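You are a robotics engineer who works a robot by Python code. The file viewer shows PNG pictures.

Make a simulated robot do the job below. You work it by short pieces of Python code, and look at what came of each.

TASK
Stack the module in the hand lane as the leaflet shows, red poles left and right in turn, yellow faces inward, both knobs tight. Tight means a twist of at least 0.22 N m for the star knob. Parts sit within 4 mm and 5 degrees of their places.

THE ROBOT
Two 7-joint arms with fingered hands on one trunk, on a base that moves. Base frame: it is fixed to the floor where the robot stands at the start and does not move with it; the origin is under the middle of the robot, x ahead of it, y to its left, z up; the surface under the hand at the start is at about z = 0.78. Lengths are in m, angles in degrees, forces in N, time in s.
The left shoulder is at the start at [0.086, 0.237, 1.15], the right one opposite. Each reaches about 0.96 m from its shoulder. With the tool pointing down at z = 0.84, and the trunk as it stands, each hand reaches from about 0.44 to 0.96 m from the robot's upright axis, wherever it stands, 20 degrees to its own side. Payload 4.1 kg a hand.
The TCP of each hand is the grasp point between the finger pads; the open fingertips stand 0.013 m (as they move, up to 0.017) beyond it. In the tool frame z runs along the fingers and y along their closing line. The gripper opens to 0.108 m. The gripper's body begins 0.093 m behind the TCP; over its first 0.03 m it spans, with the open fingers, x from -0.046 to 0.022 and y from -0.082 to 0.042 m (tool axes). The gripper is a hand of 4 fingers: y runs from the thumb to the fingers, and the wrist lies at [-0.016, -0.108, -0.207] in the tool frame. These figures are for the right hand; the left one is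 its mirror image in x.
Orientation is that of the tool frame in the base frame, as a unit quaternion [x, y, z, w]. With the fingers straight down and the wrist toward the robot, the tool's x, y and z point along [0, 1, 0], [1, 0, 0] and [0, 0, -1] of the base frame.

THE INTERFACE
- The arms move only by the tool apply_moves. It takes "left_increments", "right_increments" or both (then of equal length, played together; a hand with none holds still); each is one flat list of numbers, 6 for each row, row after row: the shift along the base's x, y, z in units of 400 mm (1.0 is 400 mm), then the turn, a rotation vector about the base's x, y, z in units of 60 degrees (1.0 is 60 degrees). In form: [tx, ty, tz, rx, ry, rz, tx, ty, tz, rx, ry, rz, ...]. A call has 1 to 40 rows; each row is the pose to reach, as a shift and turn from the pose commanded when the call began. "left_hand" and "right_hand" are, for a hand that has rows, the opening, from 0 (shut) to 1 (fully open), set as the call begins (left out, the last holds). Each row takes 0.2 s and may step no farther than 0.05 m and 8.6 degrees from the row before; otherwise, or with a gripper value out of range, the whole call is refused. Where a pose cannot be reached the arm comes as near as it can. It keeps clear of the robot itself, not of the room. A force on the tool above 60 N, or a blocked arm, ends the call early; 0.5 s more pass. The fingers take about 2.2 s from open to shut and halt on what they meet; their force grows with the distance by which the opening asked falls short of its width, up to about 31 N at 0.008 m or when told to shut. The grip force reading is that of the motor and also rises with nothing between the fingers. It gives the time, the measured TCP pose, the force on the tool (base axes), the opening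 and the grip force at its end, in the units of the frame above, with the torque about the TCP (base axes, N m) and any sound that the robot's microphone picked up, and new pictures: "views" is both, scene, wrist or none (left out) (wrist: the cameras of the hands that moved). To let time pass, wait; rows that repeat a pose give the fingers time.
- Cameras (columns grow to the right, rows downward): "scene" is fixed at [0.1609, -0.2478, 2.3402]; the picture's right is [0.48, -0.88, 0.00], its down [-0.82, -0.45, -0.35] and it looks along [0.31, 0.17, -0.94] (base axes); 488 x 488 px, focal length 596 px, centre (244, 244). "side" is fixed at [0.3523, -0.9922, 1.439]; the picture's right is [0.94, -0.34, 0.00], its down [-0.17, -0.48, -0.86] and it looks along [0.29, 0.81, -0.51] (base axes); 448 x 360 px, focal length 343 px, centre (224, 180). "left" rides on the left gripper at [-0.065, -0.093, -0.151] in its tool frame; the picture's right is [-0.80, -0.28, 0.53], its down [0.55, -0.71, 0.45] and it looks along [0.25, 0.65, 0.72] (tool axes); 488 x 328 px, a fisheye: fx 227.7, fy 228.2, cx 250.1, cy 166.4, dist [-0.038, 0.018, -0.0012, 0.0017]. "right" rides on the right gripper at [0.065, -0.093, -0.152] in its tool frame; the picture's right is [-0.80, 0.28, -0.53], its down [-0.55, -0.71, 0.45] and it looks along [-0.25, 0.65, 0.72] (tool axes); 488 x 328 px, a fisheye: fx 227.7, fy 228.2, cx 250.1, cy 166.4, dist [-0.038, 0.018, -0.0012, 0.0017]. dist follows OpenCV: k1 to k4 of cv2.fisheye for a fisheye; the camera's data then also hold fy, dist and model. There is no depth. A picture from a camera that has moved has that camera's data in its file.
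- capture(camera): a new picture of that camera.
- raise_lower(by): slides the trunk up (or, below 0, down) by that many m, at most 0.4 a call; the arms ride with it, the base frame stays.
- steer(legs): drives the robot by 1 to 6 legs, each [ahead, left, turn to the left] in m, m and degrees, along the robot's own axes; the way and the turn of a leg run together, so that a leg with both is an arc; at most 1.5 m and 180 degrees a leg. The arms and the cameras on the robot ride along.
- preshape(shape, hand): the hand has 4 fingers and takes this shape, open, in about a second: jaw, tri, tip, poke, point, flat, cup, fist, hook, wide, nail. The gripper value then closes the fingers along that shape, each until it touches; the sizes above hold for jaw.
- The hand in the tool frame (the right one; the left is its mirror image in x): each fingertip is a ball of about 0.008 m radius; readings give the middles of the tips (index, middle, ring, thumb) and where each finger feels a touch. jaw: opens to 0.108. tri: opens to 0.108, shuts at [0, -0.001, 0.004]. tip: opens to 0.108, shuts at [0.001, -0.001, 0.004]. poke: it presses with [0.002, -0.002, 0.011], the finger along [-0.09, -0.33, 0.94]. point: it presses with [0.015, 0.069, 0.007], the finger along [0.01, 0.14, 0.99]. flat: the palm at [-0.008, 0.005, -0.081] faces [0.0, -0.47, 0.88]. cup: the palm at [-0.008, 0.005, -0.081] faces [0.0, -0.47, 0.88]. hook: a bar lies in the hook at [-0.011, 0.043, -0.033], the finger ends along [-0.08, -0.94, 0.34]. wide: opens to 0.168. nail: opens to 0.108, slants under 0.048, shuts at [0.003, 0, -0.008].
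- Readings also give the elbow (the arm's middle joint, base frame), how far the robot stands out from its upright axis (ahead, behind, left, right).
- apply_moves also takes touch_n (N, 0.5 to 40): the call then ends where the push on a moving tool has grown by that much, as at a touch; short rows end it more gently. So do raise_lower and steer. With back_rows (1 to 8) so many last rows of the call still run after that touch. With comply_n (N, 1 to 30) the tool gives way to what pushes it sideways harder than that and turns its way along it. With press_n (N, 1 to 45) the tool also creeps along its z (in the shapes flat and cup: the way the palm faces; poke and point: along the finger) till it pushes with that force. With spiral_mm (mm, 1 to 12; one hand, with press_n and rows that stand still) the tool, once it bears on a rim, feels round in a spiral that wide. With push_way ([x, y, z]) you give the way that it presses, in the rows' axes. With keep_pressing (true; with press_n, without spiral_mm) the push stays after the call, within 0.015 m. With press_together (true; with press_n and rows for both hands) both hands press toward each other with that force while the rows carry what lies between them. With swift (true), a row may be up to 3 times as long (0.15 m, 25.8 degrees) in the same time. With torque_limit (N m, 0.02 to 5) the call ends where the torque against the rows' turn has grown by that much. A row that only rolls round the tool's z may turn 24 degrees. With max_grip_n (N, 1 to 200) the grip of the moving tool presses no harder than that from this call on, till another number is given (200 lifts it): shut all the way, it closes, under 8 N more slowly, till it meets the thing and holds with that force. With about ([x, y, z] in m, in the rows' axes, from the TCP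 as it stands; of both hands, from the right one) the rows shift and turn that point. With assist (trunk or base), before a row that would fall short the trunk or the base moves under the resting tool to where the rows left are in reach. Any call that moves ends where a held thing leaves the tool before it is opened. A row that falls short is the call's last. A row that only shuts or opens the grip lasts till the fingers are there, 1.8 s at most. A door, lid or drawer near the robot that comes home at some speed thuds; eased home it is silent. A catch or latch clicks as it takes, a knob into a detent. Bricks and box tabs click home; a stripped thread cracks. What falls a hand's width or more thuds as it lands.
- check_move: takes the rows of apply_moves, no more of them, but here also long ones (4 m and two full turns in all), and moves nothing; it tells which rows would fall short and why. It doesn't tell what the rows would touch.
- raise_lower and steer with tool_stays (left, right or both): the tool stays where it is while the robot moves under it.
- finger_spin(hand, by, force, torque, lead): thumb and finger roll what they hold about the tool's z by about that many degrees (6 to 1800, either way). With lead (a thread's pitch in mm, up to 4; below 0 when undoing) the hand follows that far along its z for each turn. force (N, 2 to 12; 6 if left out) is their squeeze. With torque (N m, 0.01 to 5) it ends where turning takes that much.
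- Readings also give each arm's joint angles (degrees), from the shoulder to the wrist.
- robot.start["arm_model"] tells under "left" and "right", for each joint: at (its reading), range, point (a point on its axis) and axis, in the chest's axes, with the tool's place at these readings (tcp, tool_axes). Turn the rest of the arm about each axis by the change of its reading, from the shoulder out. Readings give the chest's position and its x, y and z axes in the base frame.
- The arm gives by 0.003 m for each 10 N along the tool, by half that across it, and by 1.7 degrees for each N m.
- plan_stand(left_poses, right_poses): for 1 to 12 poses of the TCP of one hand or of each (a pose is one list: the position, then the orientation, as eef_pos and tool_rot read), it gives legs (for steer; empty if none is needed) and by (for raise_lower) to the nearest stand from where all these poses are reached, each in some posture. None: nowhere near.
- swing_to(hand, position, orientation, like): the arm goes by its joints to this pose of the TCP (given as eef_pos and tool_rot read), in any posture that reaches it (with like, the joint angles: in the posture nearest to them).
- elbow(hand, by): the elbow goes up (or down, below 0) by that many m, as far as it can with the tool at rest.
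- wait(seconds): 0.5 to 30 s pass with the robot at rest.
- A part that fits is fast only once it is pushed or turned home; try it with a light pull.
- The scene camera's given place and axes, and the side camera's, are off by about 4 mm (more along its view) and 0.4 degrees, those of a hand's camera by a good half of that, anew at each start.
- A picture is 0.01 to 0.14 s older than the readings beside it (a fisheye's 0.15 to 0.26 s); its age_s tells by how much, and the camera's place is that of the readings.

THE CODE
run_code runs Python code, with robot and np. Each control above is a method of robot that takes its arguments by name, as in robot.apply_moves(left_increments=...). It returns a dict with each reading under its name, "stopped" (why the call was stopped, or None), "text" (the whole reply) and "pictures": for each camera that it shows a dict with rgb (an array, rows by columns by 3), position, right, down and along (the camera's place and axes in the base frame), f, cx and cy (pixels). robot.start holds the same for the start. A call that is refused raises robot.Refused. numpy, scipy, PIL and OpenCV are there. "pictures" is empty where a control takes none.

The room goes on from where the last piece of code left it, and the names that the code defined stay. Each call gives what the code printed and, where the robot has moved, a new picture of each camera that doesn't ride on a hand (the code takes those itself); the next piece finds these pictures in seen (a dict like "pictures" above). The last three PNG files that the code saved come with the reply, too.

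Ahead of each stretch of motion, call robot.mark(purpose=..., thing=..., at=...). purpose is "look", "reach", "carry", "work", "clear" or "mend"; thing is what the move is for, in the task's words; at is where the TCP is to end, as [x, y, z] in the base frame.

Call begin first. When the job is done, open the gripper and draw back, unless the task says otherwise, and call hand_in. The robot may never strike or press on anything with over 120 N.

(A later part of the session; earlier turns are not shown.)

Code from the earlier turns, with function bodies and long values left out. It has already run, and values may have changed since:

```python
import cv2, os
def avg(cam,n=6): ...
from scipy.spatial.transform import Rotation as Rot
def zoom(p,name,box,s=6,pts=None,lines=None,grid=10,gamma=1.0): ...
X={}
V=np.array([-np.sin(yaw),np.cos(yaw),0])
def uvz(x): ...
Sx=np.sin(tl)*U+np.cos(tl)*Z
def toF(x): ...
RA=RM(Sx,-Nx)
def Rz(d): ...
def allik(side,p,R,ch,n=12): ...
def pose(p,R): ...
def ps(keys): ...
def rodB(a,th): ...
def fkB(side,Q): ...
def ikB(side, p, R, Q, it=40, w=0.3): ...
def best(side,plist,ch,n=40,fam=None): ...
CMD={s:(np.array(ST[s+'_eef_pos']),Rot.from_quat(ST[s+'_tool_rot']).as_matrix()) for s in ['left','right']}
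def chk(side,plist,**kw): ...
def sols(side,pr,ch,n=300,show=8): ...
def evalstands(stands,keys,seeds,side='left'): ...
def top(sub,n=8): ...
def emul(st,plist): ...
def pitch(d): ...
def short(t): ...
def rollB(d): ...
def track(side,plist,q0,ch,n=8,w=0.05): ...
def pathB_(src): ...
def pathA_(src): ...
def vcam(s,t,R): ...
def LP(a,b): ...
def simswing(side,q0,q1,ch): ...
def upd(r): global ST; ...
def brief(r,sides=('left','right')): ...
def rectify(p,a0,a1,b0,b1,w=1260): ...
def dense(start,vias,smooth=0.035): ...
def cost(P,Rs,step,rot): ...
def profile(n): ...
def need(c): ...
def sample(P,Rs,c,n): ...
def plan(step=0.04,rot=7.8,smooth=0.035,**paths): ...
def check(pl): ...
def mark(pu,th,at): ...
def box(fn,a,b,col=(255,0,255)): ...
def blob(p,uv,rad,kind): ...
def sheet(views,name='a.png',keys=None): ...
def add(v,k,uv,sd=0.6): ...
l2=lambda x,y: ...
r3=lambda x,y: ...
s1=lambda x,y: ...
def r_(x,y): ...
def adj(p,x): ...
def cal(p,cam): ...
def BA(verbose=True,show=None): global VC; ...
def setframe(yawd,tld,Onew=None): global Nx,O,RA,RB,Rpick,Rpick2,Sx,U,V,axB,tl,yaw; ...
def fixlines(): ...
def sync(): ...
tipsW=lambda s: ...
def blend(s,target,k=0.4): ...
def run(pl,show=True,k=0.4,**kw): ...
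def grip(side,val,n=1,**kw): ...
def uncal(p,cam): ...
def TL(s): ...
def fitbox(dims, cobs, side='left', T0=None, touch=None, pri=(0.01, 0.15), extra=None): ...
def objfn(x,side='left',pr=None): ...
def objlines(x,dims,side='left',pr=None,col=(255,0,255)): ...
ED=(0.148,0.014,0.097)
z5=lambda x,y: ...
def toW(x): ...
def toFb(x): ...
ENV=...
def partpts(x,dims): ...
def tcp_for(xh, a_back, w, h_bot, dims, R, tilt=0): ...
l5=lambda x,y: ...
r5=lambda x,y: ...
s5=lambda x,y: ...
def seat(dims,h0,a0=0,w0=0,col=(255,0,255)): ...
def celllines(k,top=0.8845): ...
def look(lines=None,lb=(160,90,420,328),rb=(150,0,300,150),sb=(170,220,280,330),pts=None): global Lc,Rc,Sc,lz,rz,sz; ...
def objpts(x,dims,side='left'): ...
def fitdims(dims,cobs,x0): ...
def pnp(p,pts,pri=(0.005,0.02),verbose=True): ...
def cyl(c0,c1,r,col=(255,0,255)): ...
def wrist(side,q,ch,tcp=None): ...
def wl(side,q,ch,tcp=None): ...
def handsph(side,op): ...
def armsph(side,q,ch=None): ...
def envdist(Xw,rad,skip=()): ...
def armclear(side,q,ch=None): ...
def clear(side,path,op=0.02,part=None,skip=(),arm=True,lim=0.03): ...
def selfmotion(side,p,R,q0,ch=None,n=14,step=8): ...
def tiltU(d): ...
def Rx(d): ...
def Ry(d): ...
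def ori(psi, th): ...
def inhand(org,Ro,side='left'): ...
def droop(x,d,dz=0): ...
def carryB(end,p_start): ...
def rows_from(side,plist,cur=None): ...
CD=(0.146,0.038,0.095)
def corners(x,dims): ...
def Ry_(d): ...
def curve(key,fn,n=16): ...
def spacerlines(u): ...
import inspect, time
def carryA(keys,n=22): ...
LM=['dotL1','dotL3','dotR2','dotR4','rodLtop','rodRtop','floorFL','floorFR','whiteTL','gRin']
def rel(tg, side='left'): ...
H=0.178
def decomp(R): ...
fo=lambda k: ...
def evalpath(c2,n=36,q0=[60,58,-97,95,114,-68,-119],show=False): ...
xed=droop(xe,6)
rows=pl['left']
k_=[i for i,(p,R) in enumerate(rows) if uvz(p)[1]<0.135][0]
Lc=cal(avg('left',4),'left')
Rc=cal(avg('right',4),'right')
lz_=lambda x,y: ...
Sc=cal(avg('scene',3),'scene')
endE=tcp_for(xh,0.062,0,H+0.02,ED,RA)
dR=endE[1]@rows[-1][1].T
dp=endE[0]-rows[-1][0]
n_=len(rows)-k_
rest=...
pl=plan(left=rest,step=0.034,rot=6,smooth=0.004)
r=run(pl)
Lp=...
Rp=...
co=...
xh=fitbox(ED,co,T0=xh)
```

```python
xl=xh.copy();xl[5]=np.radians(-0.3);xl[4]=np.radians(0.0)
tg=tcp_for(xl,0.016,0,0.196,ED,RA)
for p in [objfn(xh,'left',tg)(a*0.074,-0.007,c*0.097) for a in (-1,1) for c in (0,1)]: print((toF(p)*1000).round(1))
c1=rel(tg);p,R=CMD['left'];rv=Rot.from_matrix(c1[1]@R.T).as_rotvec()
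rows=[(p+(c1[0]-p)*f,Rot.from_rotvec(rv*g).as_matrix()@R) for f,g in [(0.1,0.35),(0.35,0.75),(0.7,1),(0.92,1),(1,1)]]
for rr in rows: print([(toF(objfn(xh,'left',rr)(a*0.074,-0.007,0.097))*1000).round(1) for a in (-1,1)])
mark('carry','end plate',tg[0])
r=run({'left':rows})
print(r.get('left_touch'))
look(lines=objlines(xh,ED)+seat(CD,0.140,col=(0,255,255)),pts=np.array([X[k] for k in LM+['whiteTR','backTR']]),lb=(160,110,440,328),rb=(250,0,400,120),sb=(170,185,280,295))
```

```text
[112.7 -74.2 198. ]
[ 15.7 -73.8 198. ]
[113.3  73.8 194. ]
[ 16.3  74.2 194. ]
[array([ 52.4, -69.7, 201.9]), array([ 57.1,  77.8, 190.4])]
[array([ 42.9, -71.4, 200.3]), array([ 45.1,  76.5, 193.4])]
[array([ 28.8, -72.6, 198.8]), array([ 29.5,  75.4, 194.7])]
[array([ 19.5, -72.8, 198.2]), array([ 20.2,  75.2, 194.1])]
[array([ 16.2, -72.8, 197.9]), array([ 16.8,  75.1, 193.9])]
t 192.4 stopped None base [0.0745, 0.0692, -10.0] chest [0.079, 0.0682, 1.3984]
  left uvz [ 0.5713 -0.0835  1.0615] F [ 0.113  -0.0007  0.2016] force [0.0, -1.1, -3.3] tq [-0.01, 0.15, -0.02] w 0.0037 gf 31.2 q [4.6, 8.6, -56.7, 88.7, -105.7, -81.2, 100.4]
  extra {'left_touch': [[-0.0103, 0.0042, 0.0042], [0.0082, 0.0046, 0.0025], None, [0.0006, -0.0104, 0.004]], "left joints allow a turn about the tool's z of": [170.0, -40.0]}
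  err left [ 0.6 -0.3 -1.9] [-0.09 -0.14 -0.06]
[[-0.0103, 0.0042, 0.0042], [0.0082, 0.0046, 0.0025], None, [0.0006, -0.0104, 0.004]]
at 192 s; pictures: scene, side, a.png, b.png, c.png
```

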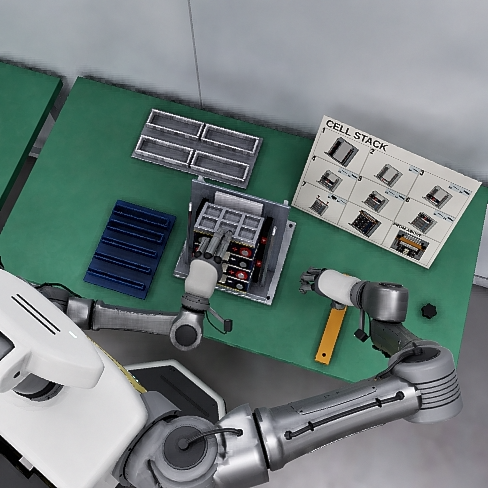

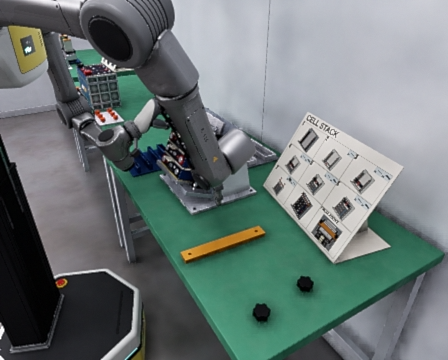

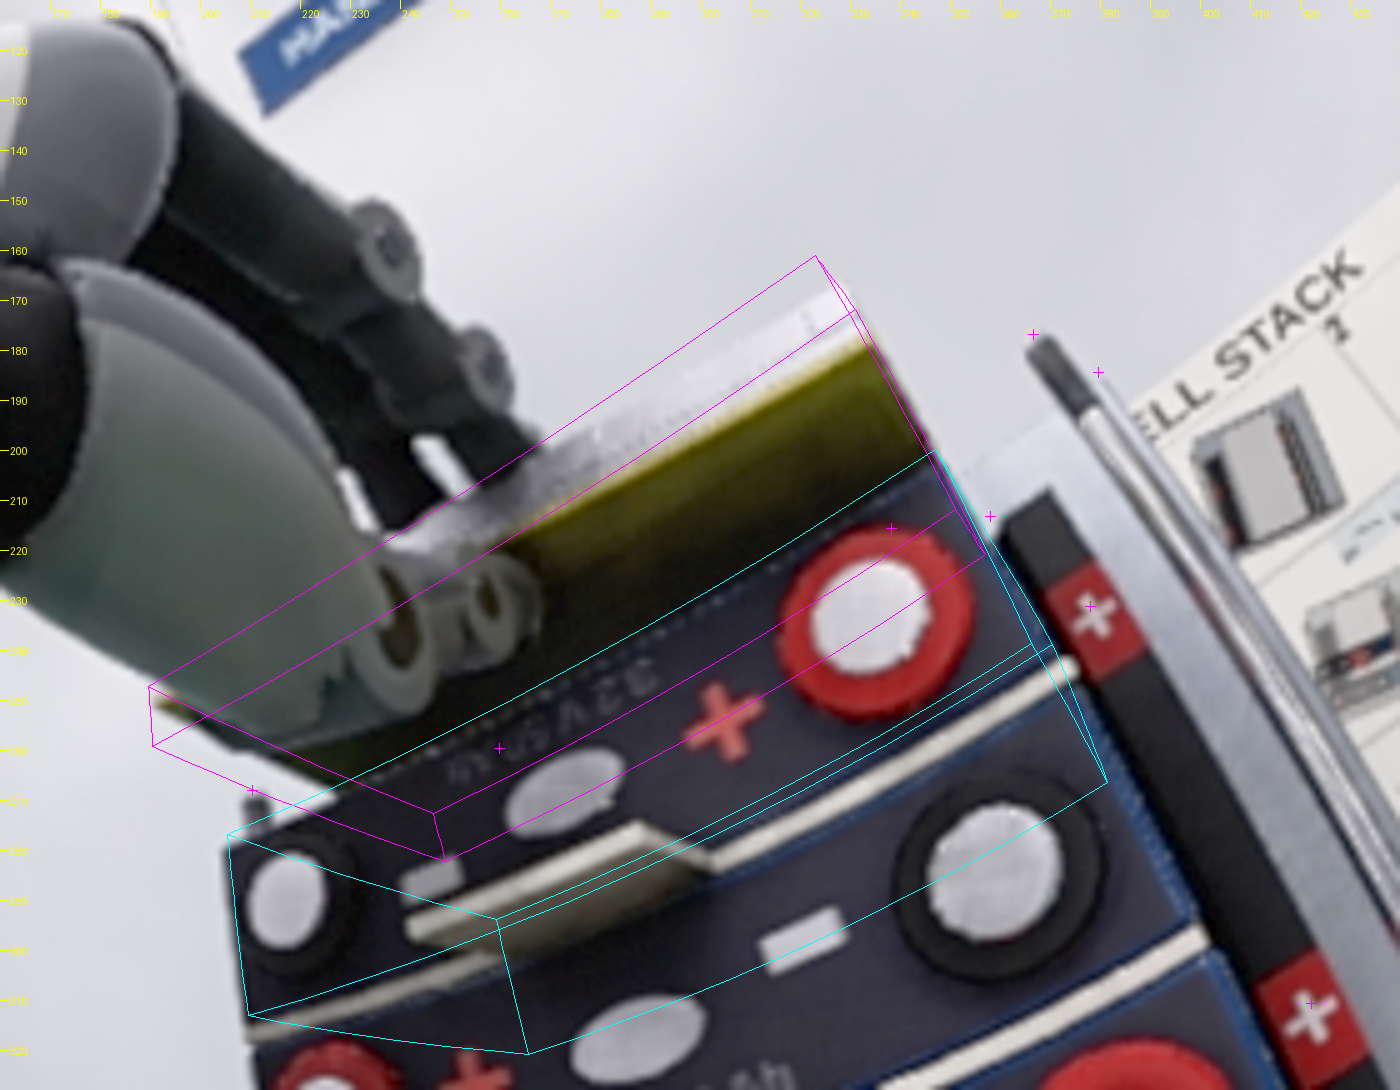

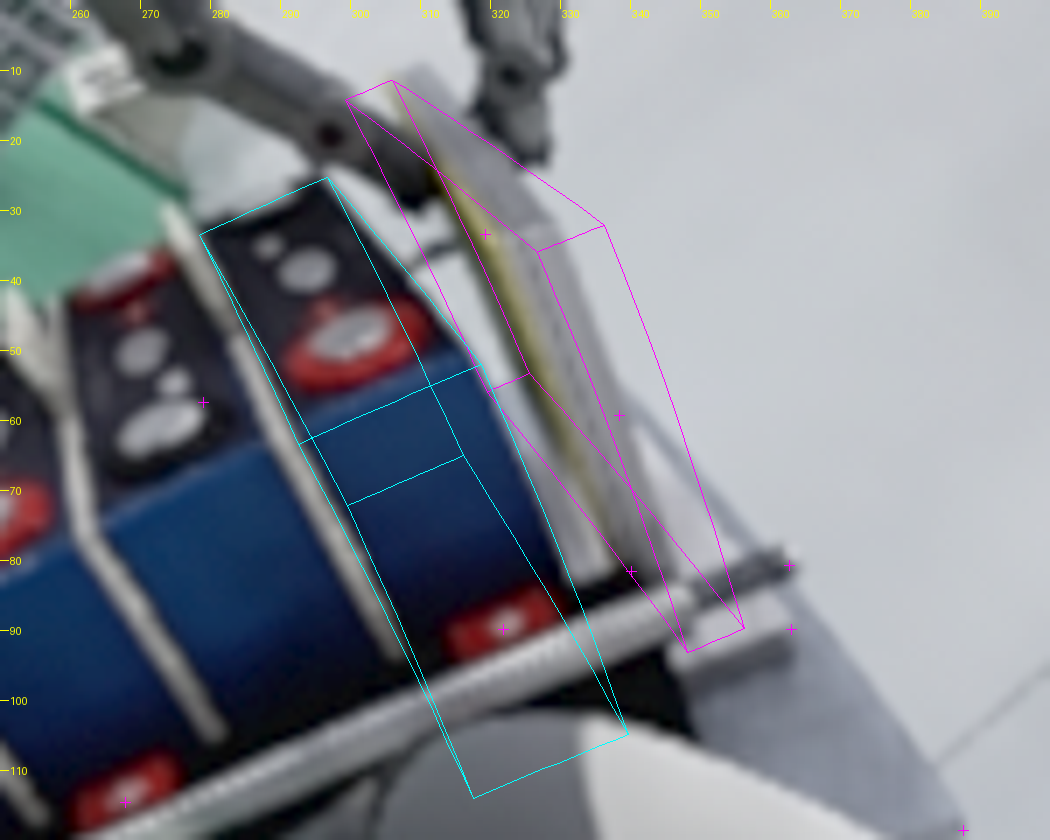

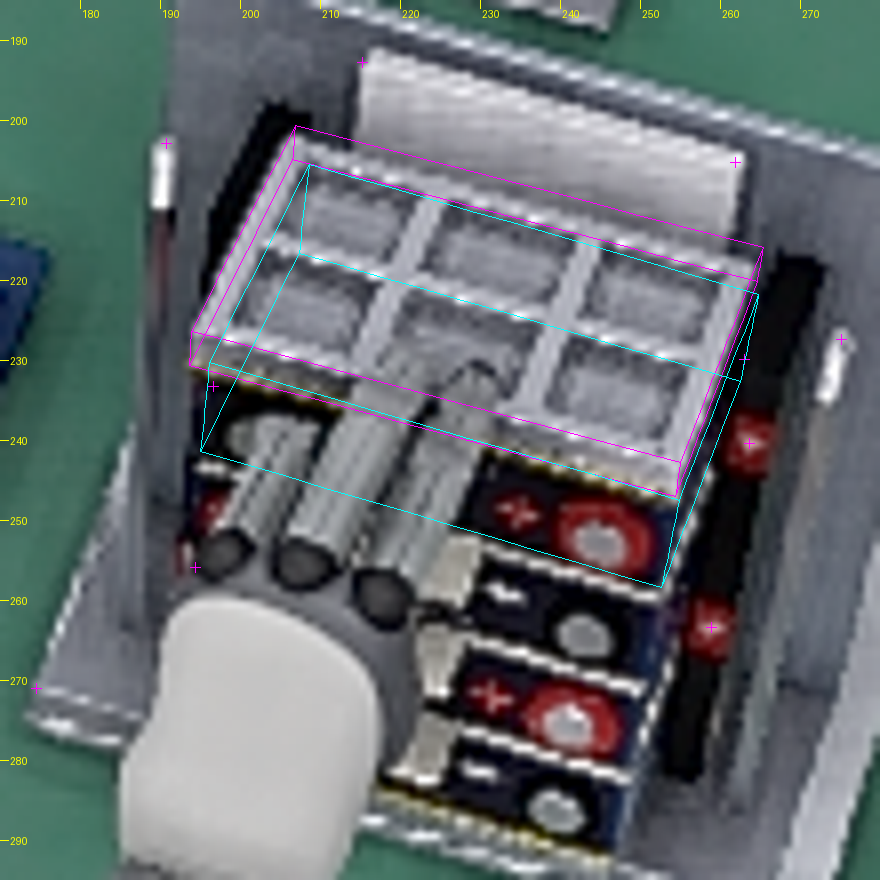

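```python
Lp=pnp(Lc,[(X['rodRtop'],lz(1038,340)),(X['dotR4'],lz(1094,614)),(X['dotR2'],lz(1312,1018)),(X['rodLtop'],lz(254,799))],pri=(0.003,0.008))
Rp=pnp(Rc,[(X['dotR4'],rz(505,624)),(X['dotR2'],rz(128,790)),(X['gRin'],rz(628,563)),(X['rodRtop'],rz(795,560))],pri=(0.002,0.005))
co=[(Lp,(-1,-1,0),*lz(874,341)),(Lp,(-1,1,0),*lz(838,283)),(Lp,(1,-1,0),*lz(156,707)),
 (Rp,(1,-1,0),*rz(378,88)),(Rp,(1,1,0),*rz(425,62)),(Rp,(-1,-1,0),*rz(488,238)),(Rp,(-1,1,0),*rz(550,210)),
 (Sc,(1,1,1),*sz(298,138)),(Sc,(-1,1,1),*sz(757,262))]
xh=fitbox(ED,co,T0=xh)
for p in objpts(xh,ED): print((toF(p)*1000).round(1))
zoom(Lp,'a.png',(160,110,440,328),5,gamma=0.6,lines=objlines(xh,ED))
zoom(Rp,'b.png',(250,0,400,120),7,gamma=0.6,lines=objlines(xh,ED))
zoom(Sc,'c.png',(170,185,280,295),8,gamma=0.6,lines=objlines(xh,ED))
```

```text
cam shift (a,w,h) mm [-0.5 -1.4  1.6] rot deg [ 0.14 -0.12  0.23] res [-0.2  0.2 -0.   0.4  0.3 -0.3 -0.1 -0.4]
cam shift (a,w,h) mm [-0.3 -0.7 -0.7] rot deg [ 0.15 -0.11 -0.13] res [-0.  -0.3 -0.1  0.5  0.7  0.2 -0.5 -0.3]
in hand mm [ 0.3 -0.1 -1.6] deg [11.79 -1.41  4.89] sd [0.2 0.3 0.3] [0.74 0.21 0.2 ] res [-0.8  0.6  0.5 -1.5 -3.2  2.9 -0.4 -2.7  0.2 -0.3  0.1  1.3  2.8  2.5  2.5 -5.6  1.9  6.2]
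[116.2 -73.4 187.7]
[ 19.2 -75.  185.1]
[115.8 -74.7 201.6]
[ 18.9 -76.3 199.1]
[113.5  73.9 200.9]
[ 16.5  72.4 198.4]
[113.1  72.7 214.9]
[ 16.2  71.1 212.3]
at 192 s; pictures: a.png, b.png, c.png
```

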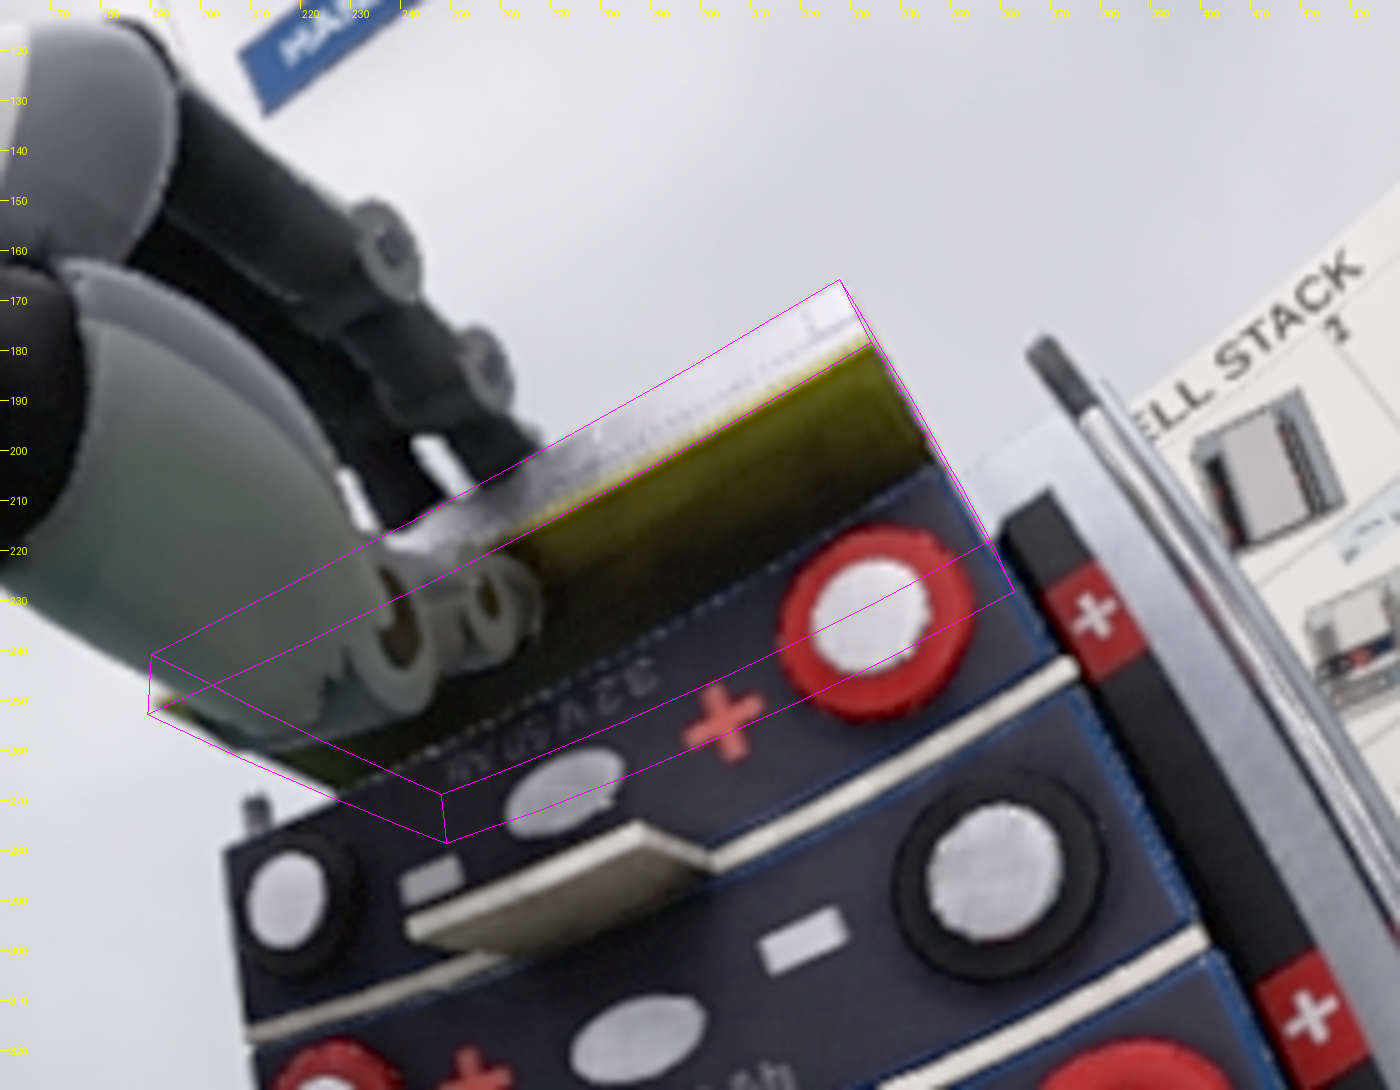

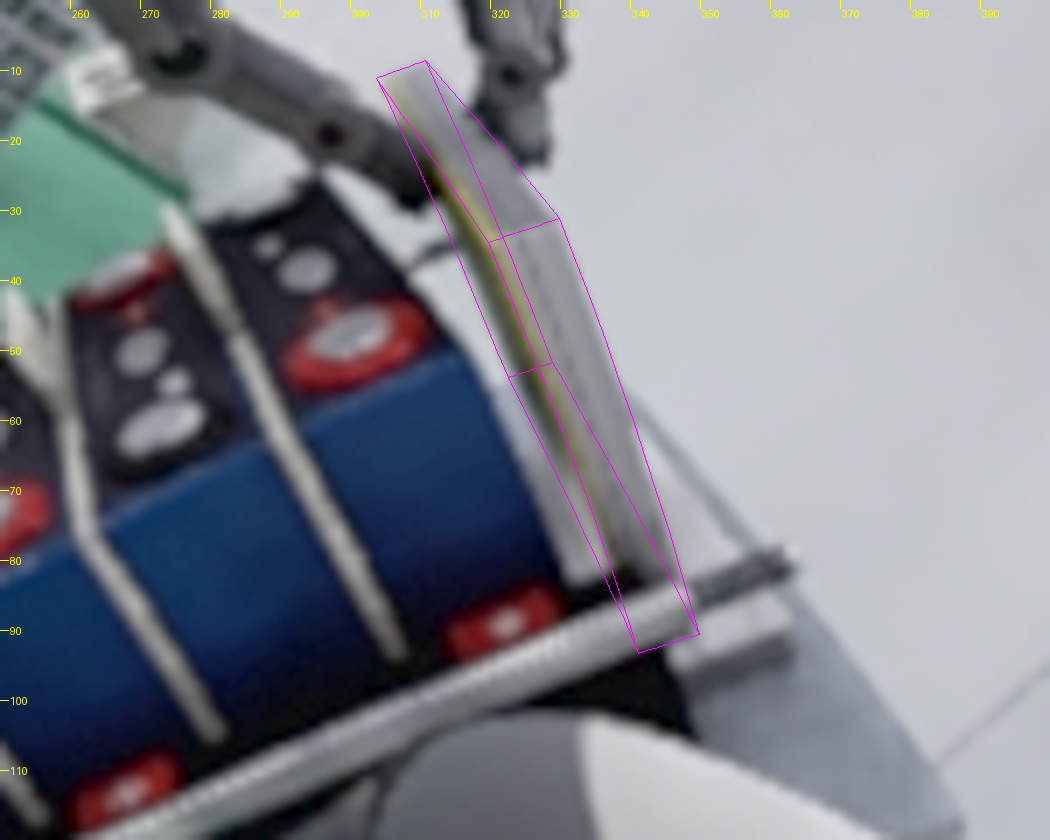

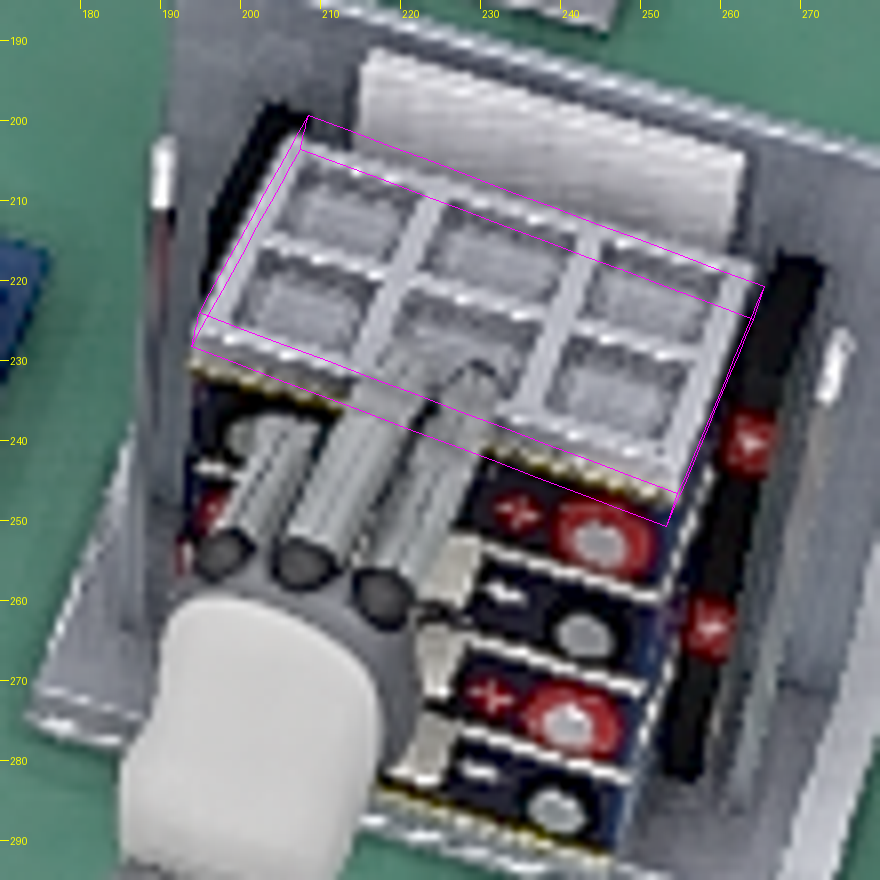

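```python
p,R=CMD['left']
dR=pitch(1.2)
tgt=p-0.0175*Sx+0.0005*V
rows=[(p+(tgt-p)*f,Rot.from_rotvec(Rot.from_matrix(dR).as_rotvec()*min(1,2*f)).as_matrix()@R) for f in (0.25,0.5,0.72,0.88,1.0)]
mark('carry','end plate',tgt)
r=run({'left':rows},touch_n=4)
print(r.get('left_touch'))
look(lines=seat(ED,0.178,0.017),pts=np.array([X[k] for k in LM+['whiteTR','backTR']]),lb=(160,110,440,328),rb=(250,0,400,120),sb=(170,185,280,295))
```

```text
t 193.9 stopped None base [0.0745, 0.0692, -10.0] chest [0.0789, 0.0682, 1.3984]
  left uvz [ 0.5638 -0.0832  1.0488] F [ 0.1145 -0.0003  0.187 ] force [1.2, 0.6, -3.2] tq [-0.03, 0.1, -0.02] w 0.0049 gf 31.3 q [4.4, 8.5, -57.5, 85.6, -107.6, -83.1, 103.2]
  extra {'left_touch': [[-0.0097, 0.0037, 0.0038], [0.0097, 0.0045, 0.0032], None, [-0.0005, -0.01, 0.004]], "left joints allow a turn about the tool's z of": [170.0, -50.0]}
  err left [ 0.2 -0.4  2. ] [-0.01 -0.1  -0.23]
[[-0.0097, 0.0037, 0.0038], [0.0097, 0.0045, 0.0032], None, [-0.0005, -0.01, 0.004]]
at 194 s; pictures: scene, side, a.png, b.png, c.png
```

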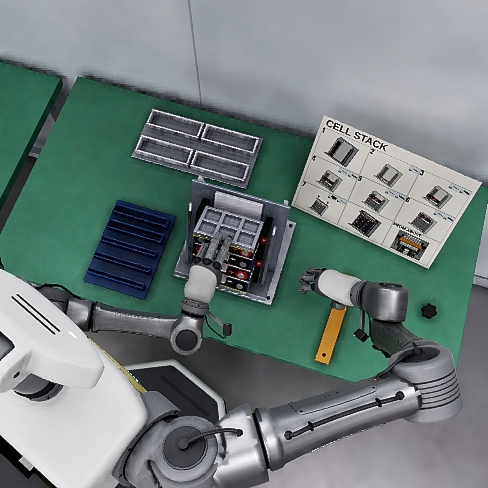

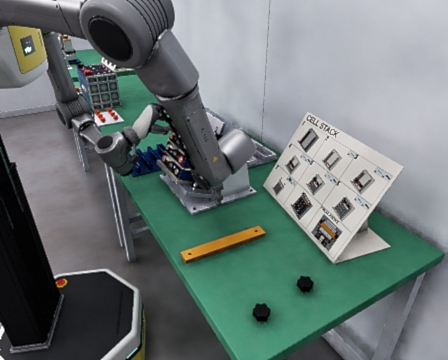

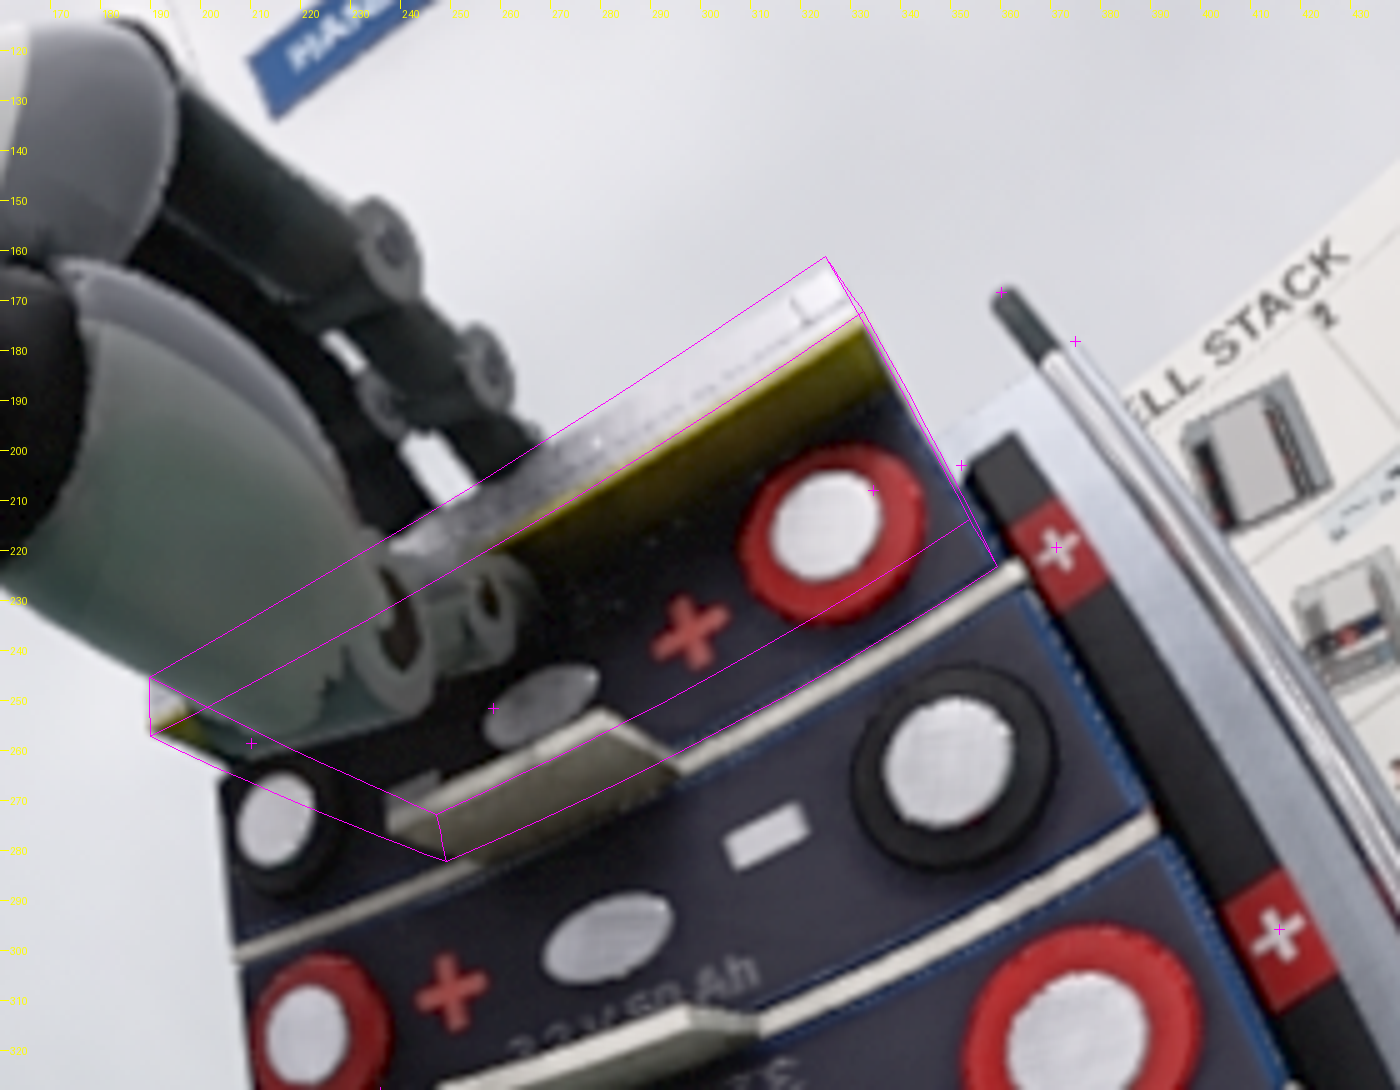

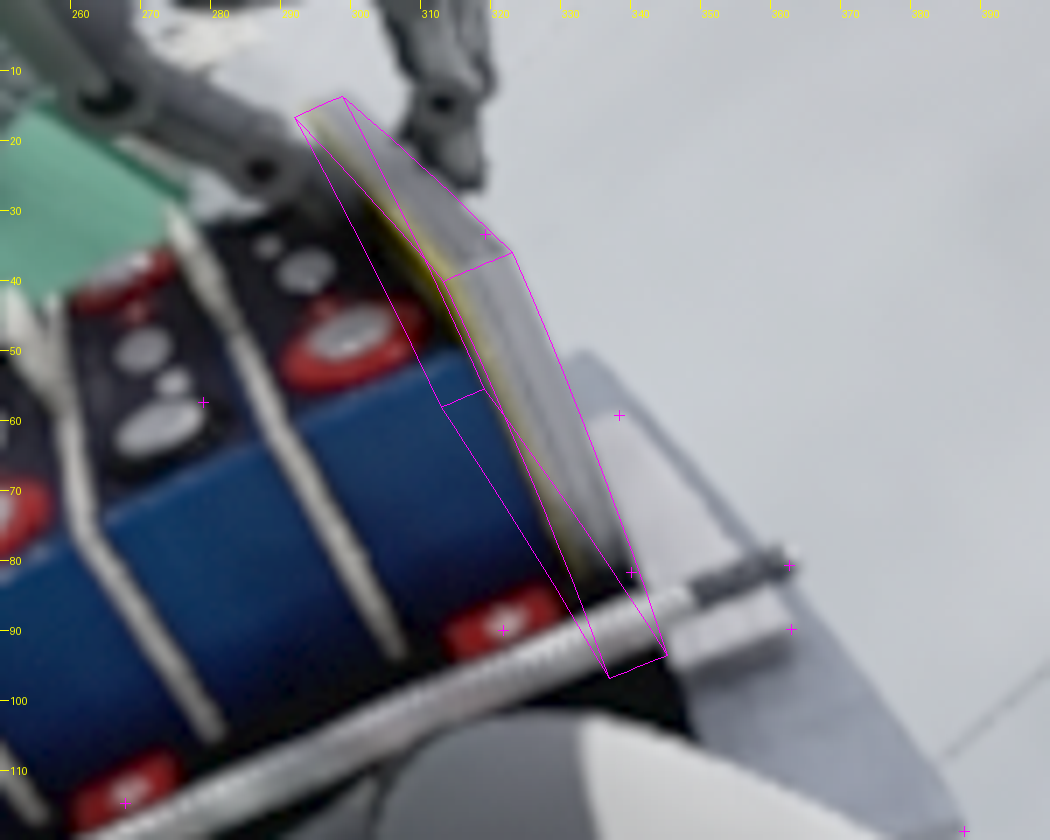

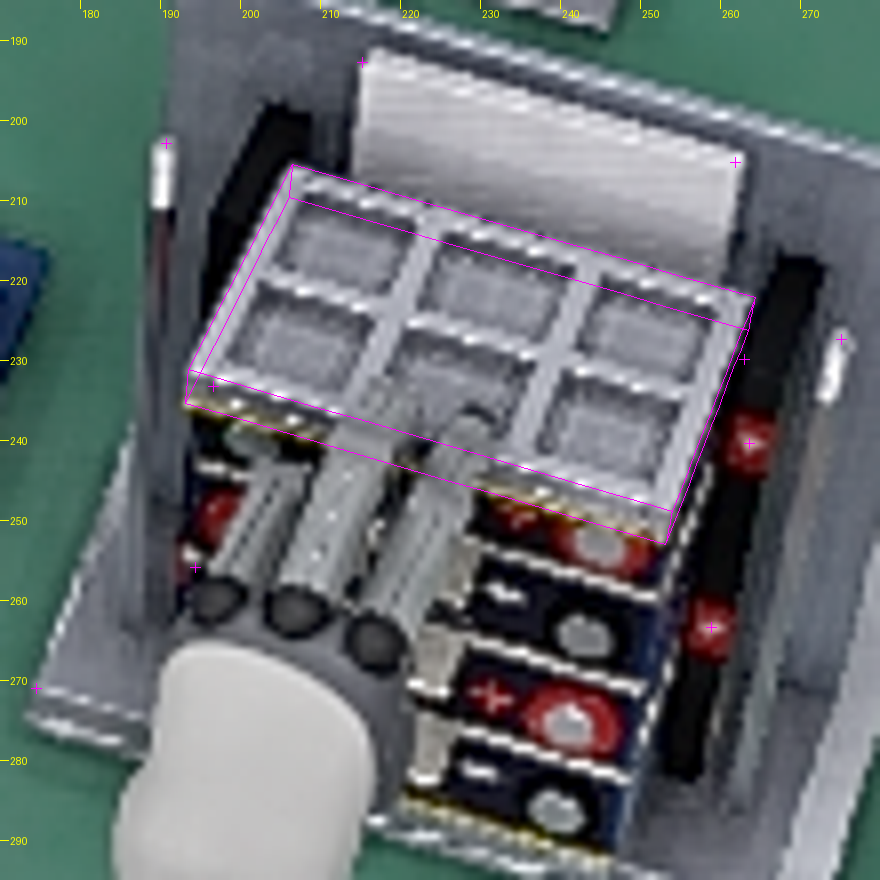

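```python
p,R=CMD['left']
mark('clear','end plate',p)
r=run({'left':[(p-0.0005*Sx,R)]*3},left_hand=0.24)
look(lines=seat(ED,0.178,0.0),pts=np.array([X[k] for k in LM+['whiteTR','backTR']]),lb=(160,110,440,328),rb=(250,0,400,120),sb=(170,185,280,295))
```

```text
t 195.8 stopped None base [0.0744, 0.0692, -10.0] chest [0.0767, 0.0679, 1.3971]
  left uvz [ 0.5611 -0.0825  1.0485] F [0.1169 0.0004 0.1856] force [-3.2, 0.5, 2.2] tq [0.0, 0.08, -0.03] w 0.0263 gf 0.1 q [4.3, 8.4, -57.6, 85.5, -107.5, -83.1, 103.1]
  extra {'left_mean force': [-2.96, 0.29, 1.07], 'left_touch': [None, None, None, [-0.0027, -0.0248, 0.013]], 'right_mean force': [0.0, -0.2, 0.02], "left joints allow a turn about the tool's z of": [170.0, -50.0]}
  err left [-2.5  0.   1.4] [ 0.1   0.18 -0.04]
at 196 s; pictures: scene, side, a.png, b.png, c.png
```

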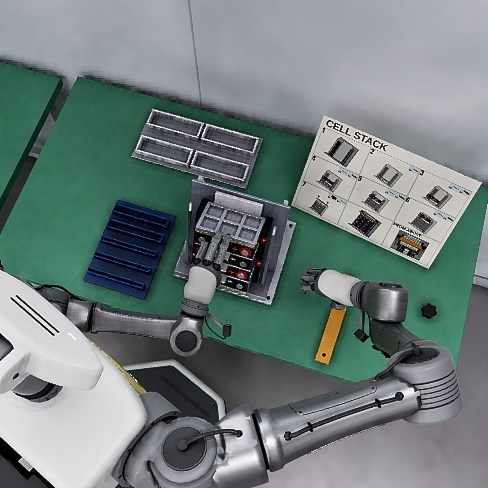

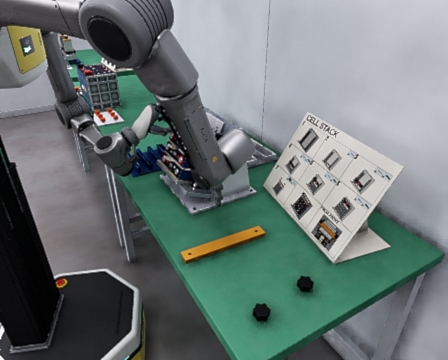

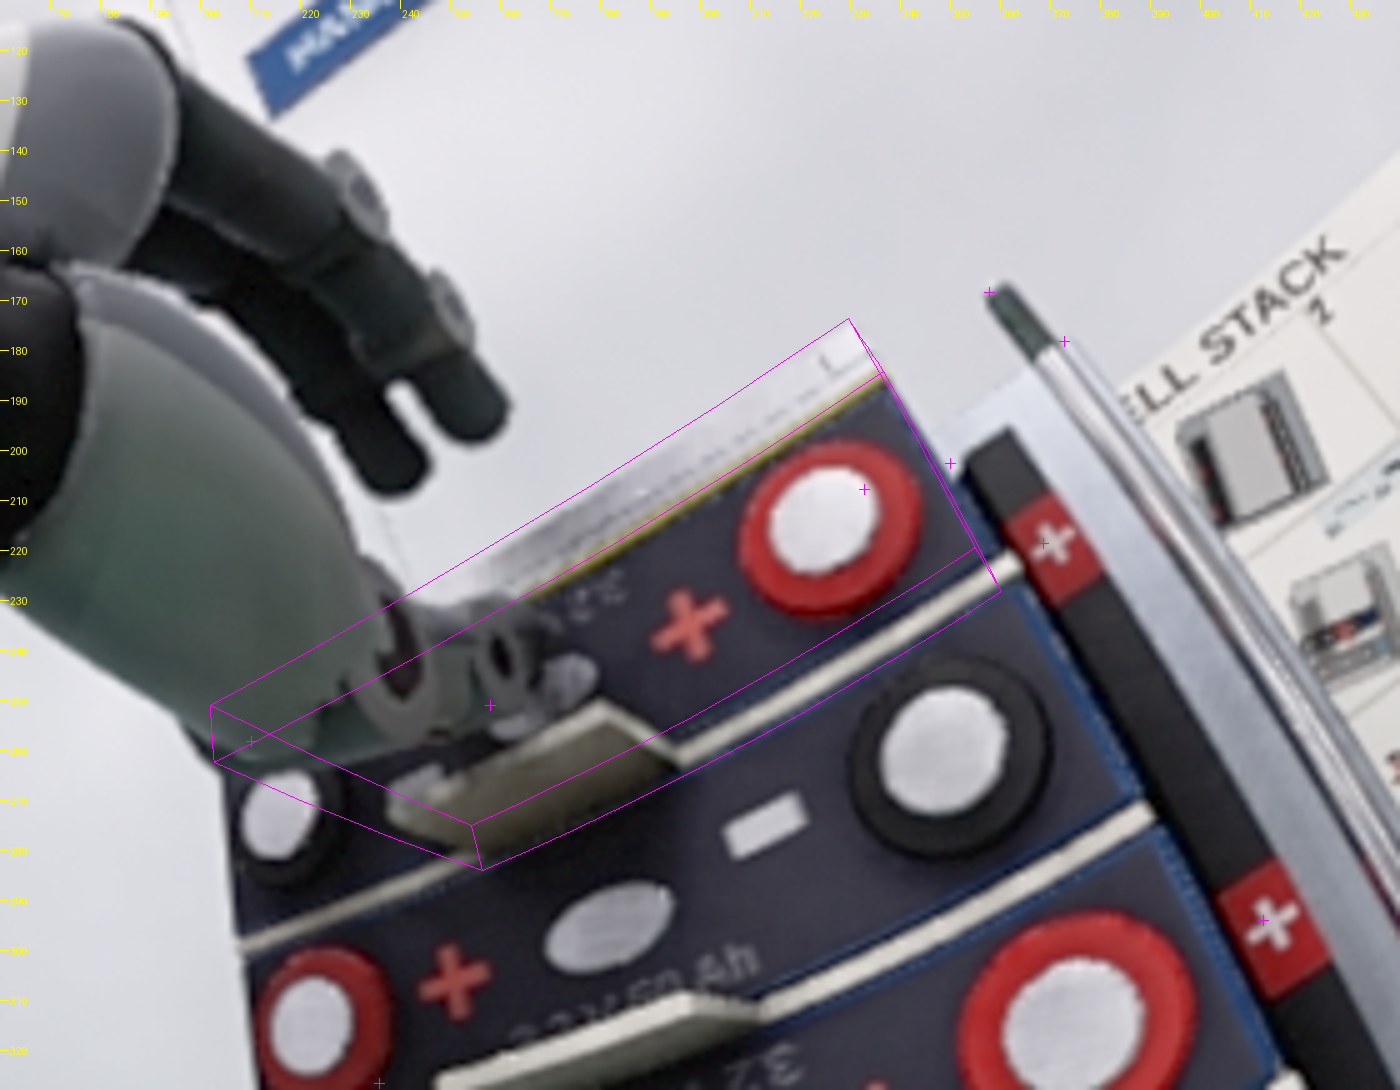

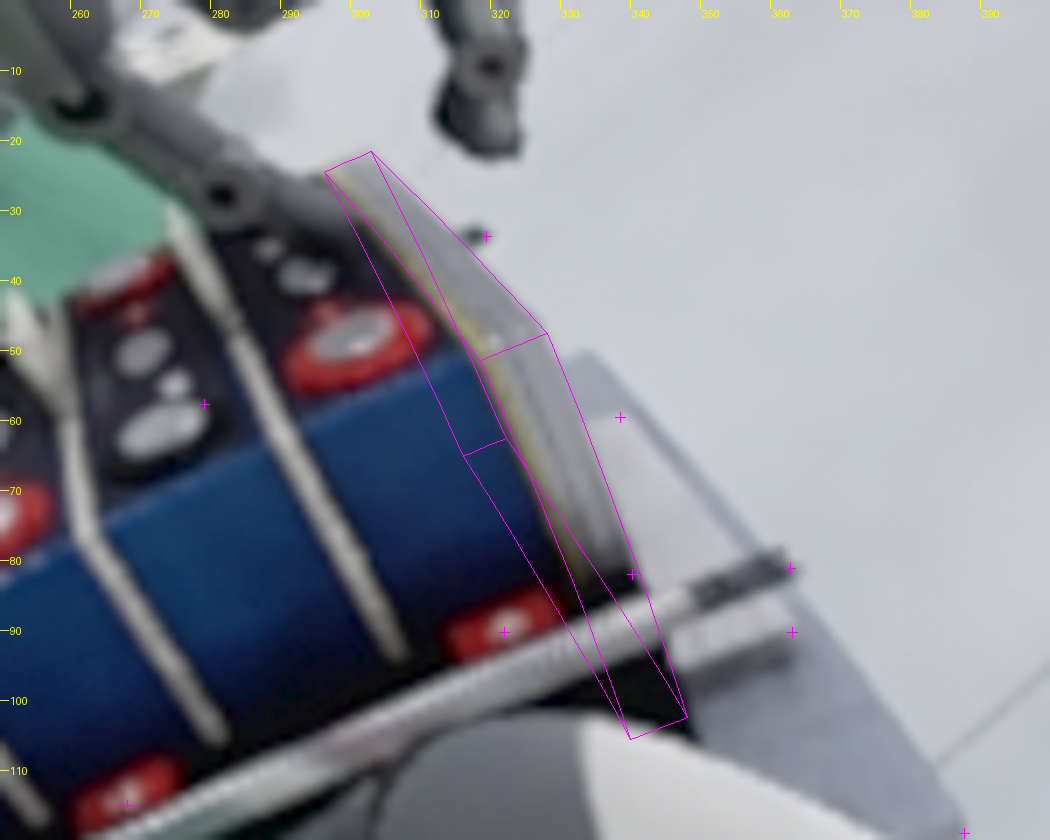

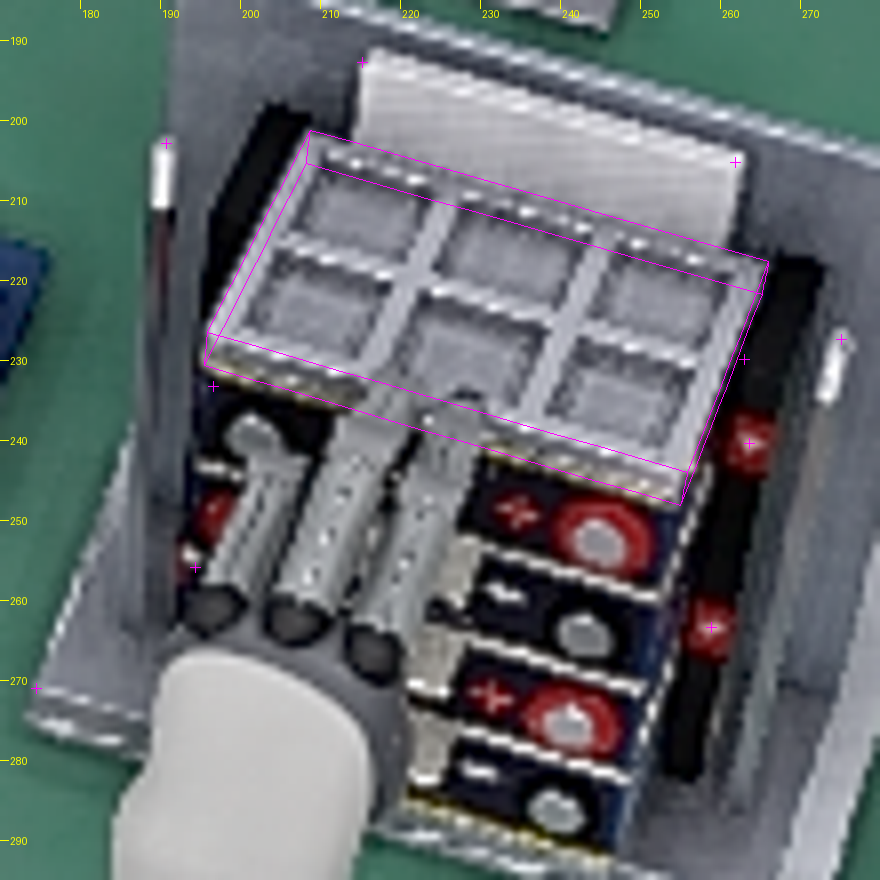

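```python
H=0.192
ENV['stack']=('F',(0,-0.074,0),(0.101,0.074,0.192))
print(type(sheet), os.listdir('.'))
for k in ['holeN','holeF','barNL','barNR','barFL','barFR','knobN','knobF','rodLtop','rodRtop','rodLbot','rodRbot']: print(k,uvz(X[k]).round(4),toF(X[k]).round(4))
print(np.linalg.norm(X['holeN']-X['holeF']),np.linalg.norm(X['rodLtop']-X['rodRtop']))
Sc=cal(avg('scene',4),'scene');Dc=cal(avg('side',4),'side');Rc=cal(avg('right',4),'right')
zoom(Sc,'a.png',(290,110,488,290),6,gamma=0.9)
zoom(Dc,'b.png',(170,210,340,340),7,gamma=0.8)
zoom(Rc,'c.png',(0,0,488,328),2.5,gamma=0.8,grid=0)
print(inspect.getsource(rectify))
```

```text
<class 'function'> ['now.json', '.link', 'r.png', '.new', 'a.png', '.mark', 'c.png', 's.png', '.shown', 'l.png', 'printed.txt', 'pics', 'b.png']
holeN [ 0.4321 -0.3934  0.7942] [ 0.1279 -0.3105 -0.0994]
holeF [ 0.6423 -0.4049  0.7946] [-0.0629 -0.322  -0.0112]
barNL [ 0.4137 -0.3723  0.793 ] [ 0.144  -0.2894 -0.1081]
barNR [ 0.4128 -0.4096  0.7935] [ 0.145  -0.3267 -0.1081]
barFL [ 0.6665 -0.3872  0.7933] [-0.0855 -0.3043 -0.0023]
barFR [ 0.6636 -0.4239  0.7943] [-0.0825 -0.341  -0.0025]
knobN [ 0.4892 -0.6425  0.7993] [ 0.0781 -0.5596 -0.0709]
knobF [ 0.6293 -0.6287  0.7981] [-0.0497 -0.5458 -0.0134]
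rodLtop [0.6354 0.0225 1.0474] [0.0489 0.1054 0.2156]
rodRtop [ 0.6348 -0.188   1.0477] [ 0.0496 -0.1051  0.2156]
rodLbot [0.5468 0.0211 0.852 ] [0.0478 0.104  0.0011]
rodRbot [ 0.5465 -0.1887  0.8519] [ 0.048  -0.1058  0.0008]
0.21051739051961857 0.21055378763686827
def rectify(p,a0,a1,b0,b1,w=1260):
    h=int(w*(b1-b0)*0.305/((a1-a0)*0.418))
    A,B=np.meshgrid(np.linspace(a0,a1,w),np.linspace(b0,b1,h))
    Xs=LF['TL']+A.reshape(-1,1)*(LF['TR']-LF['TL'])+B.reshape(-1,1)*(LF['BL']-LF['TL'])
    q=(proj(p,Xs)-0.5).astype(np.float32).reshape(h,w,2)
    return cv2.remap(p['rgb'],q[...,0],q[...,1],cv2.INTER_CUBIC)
at 196 s; pictures: a.png, b.png, c.png
```

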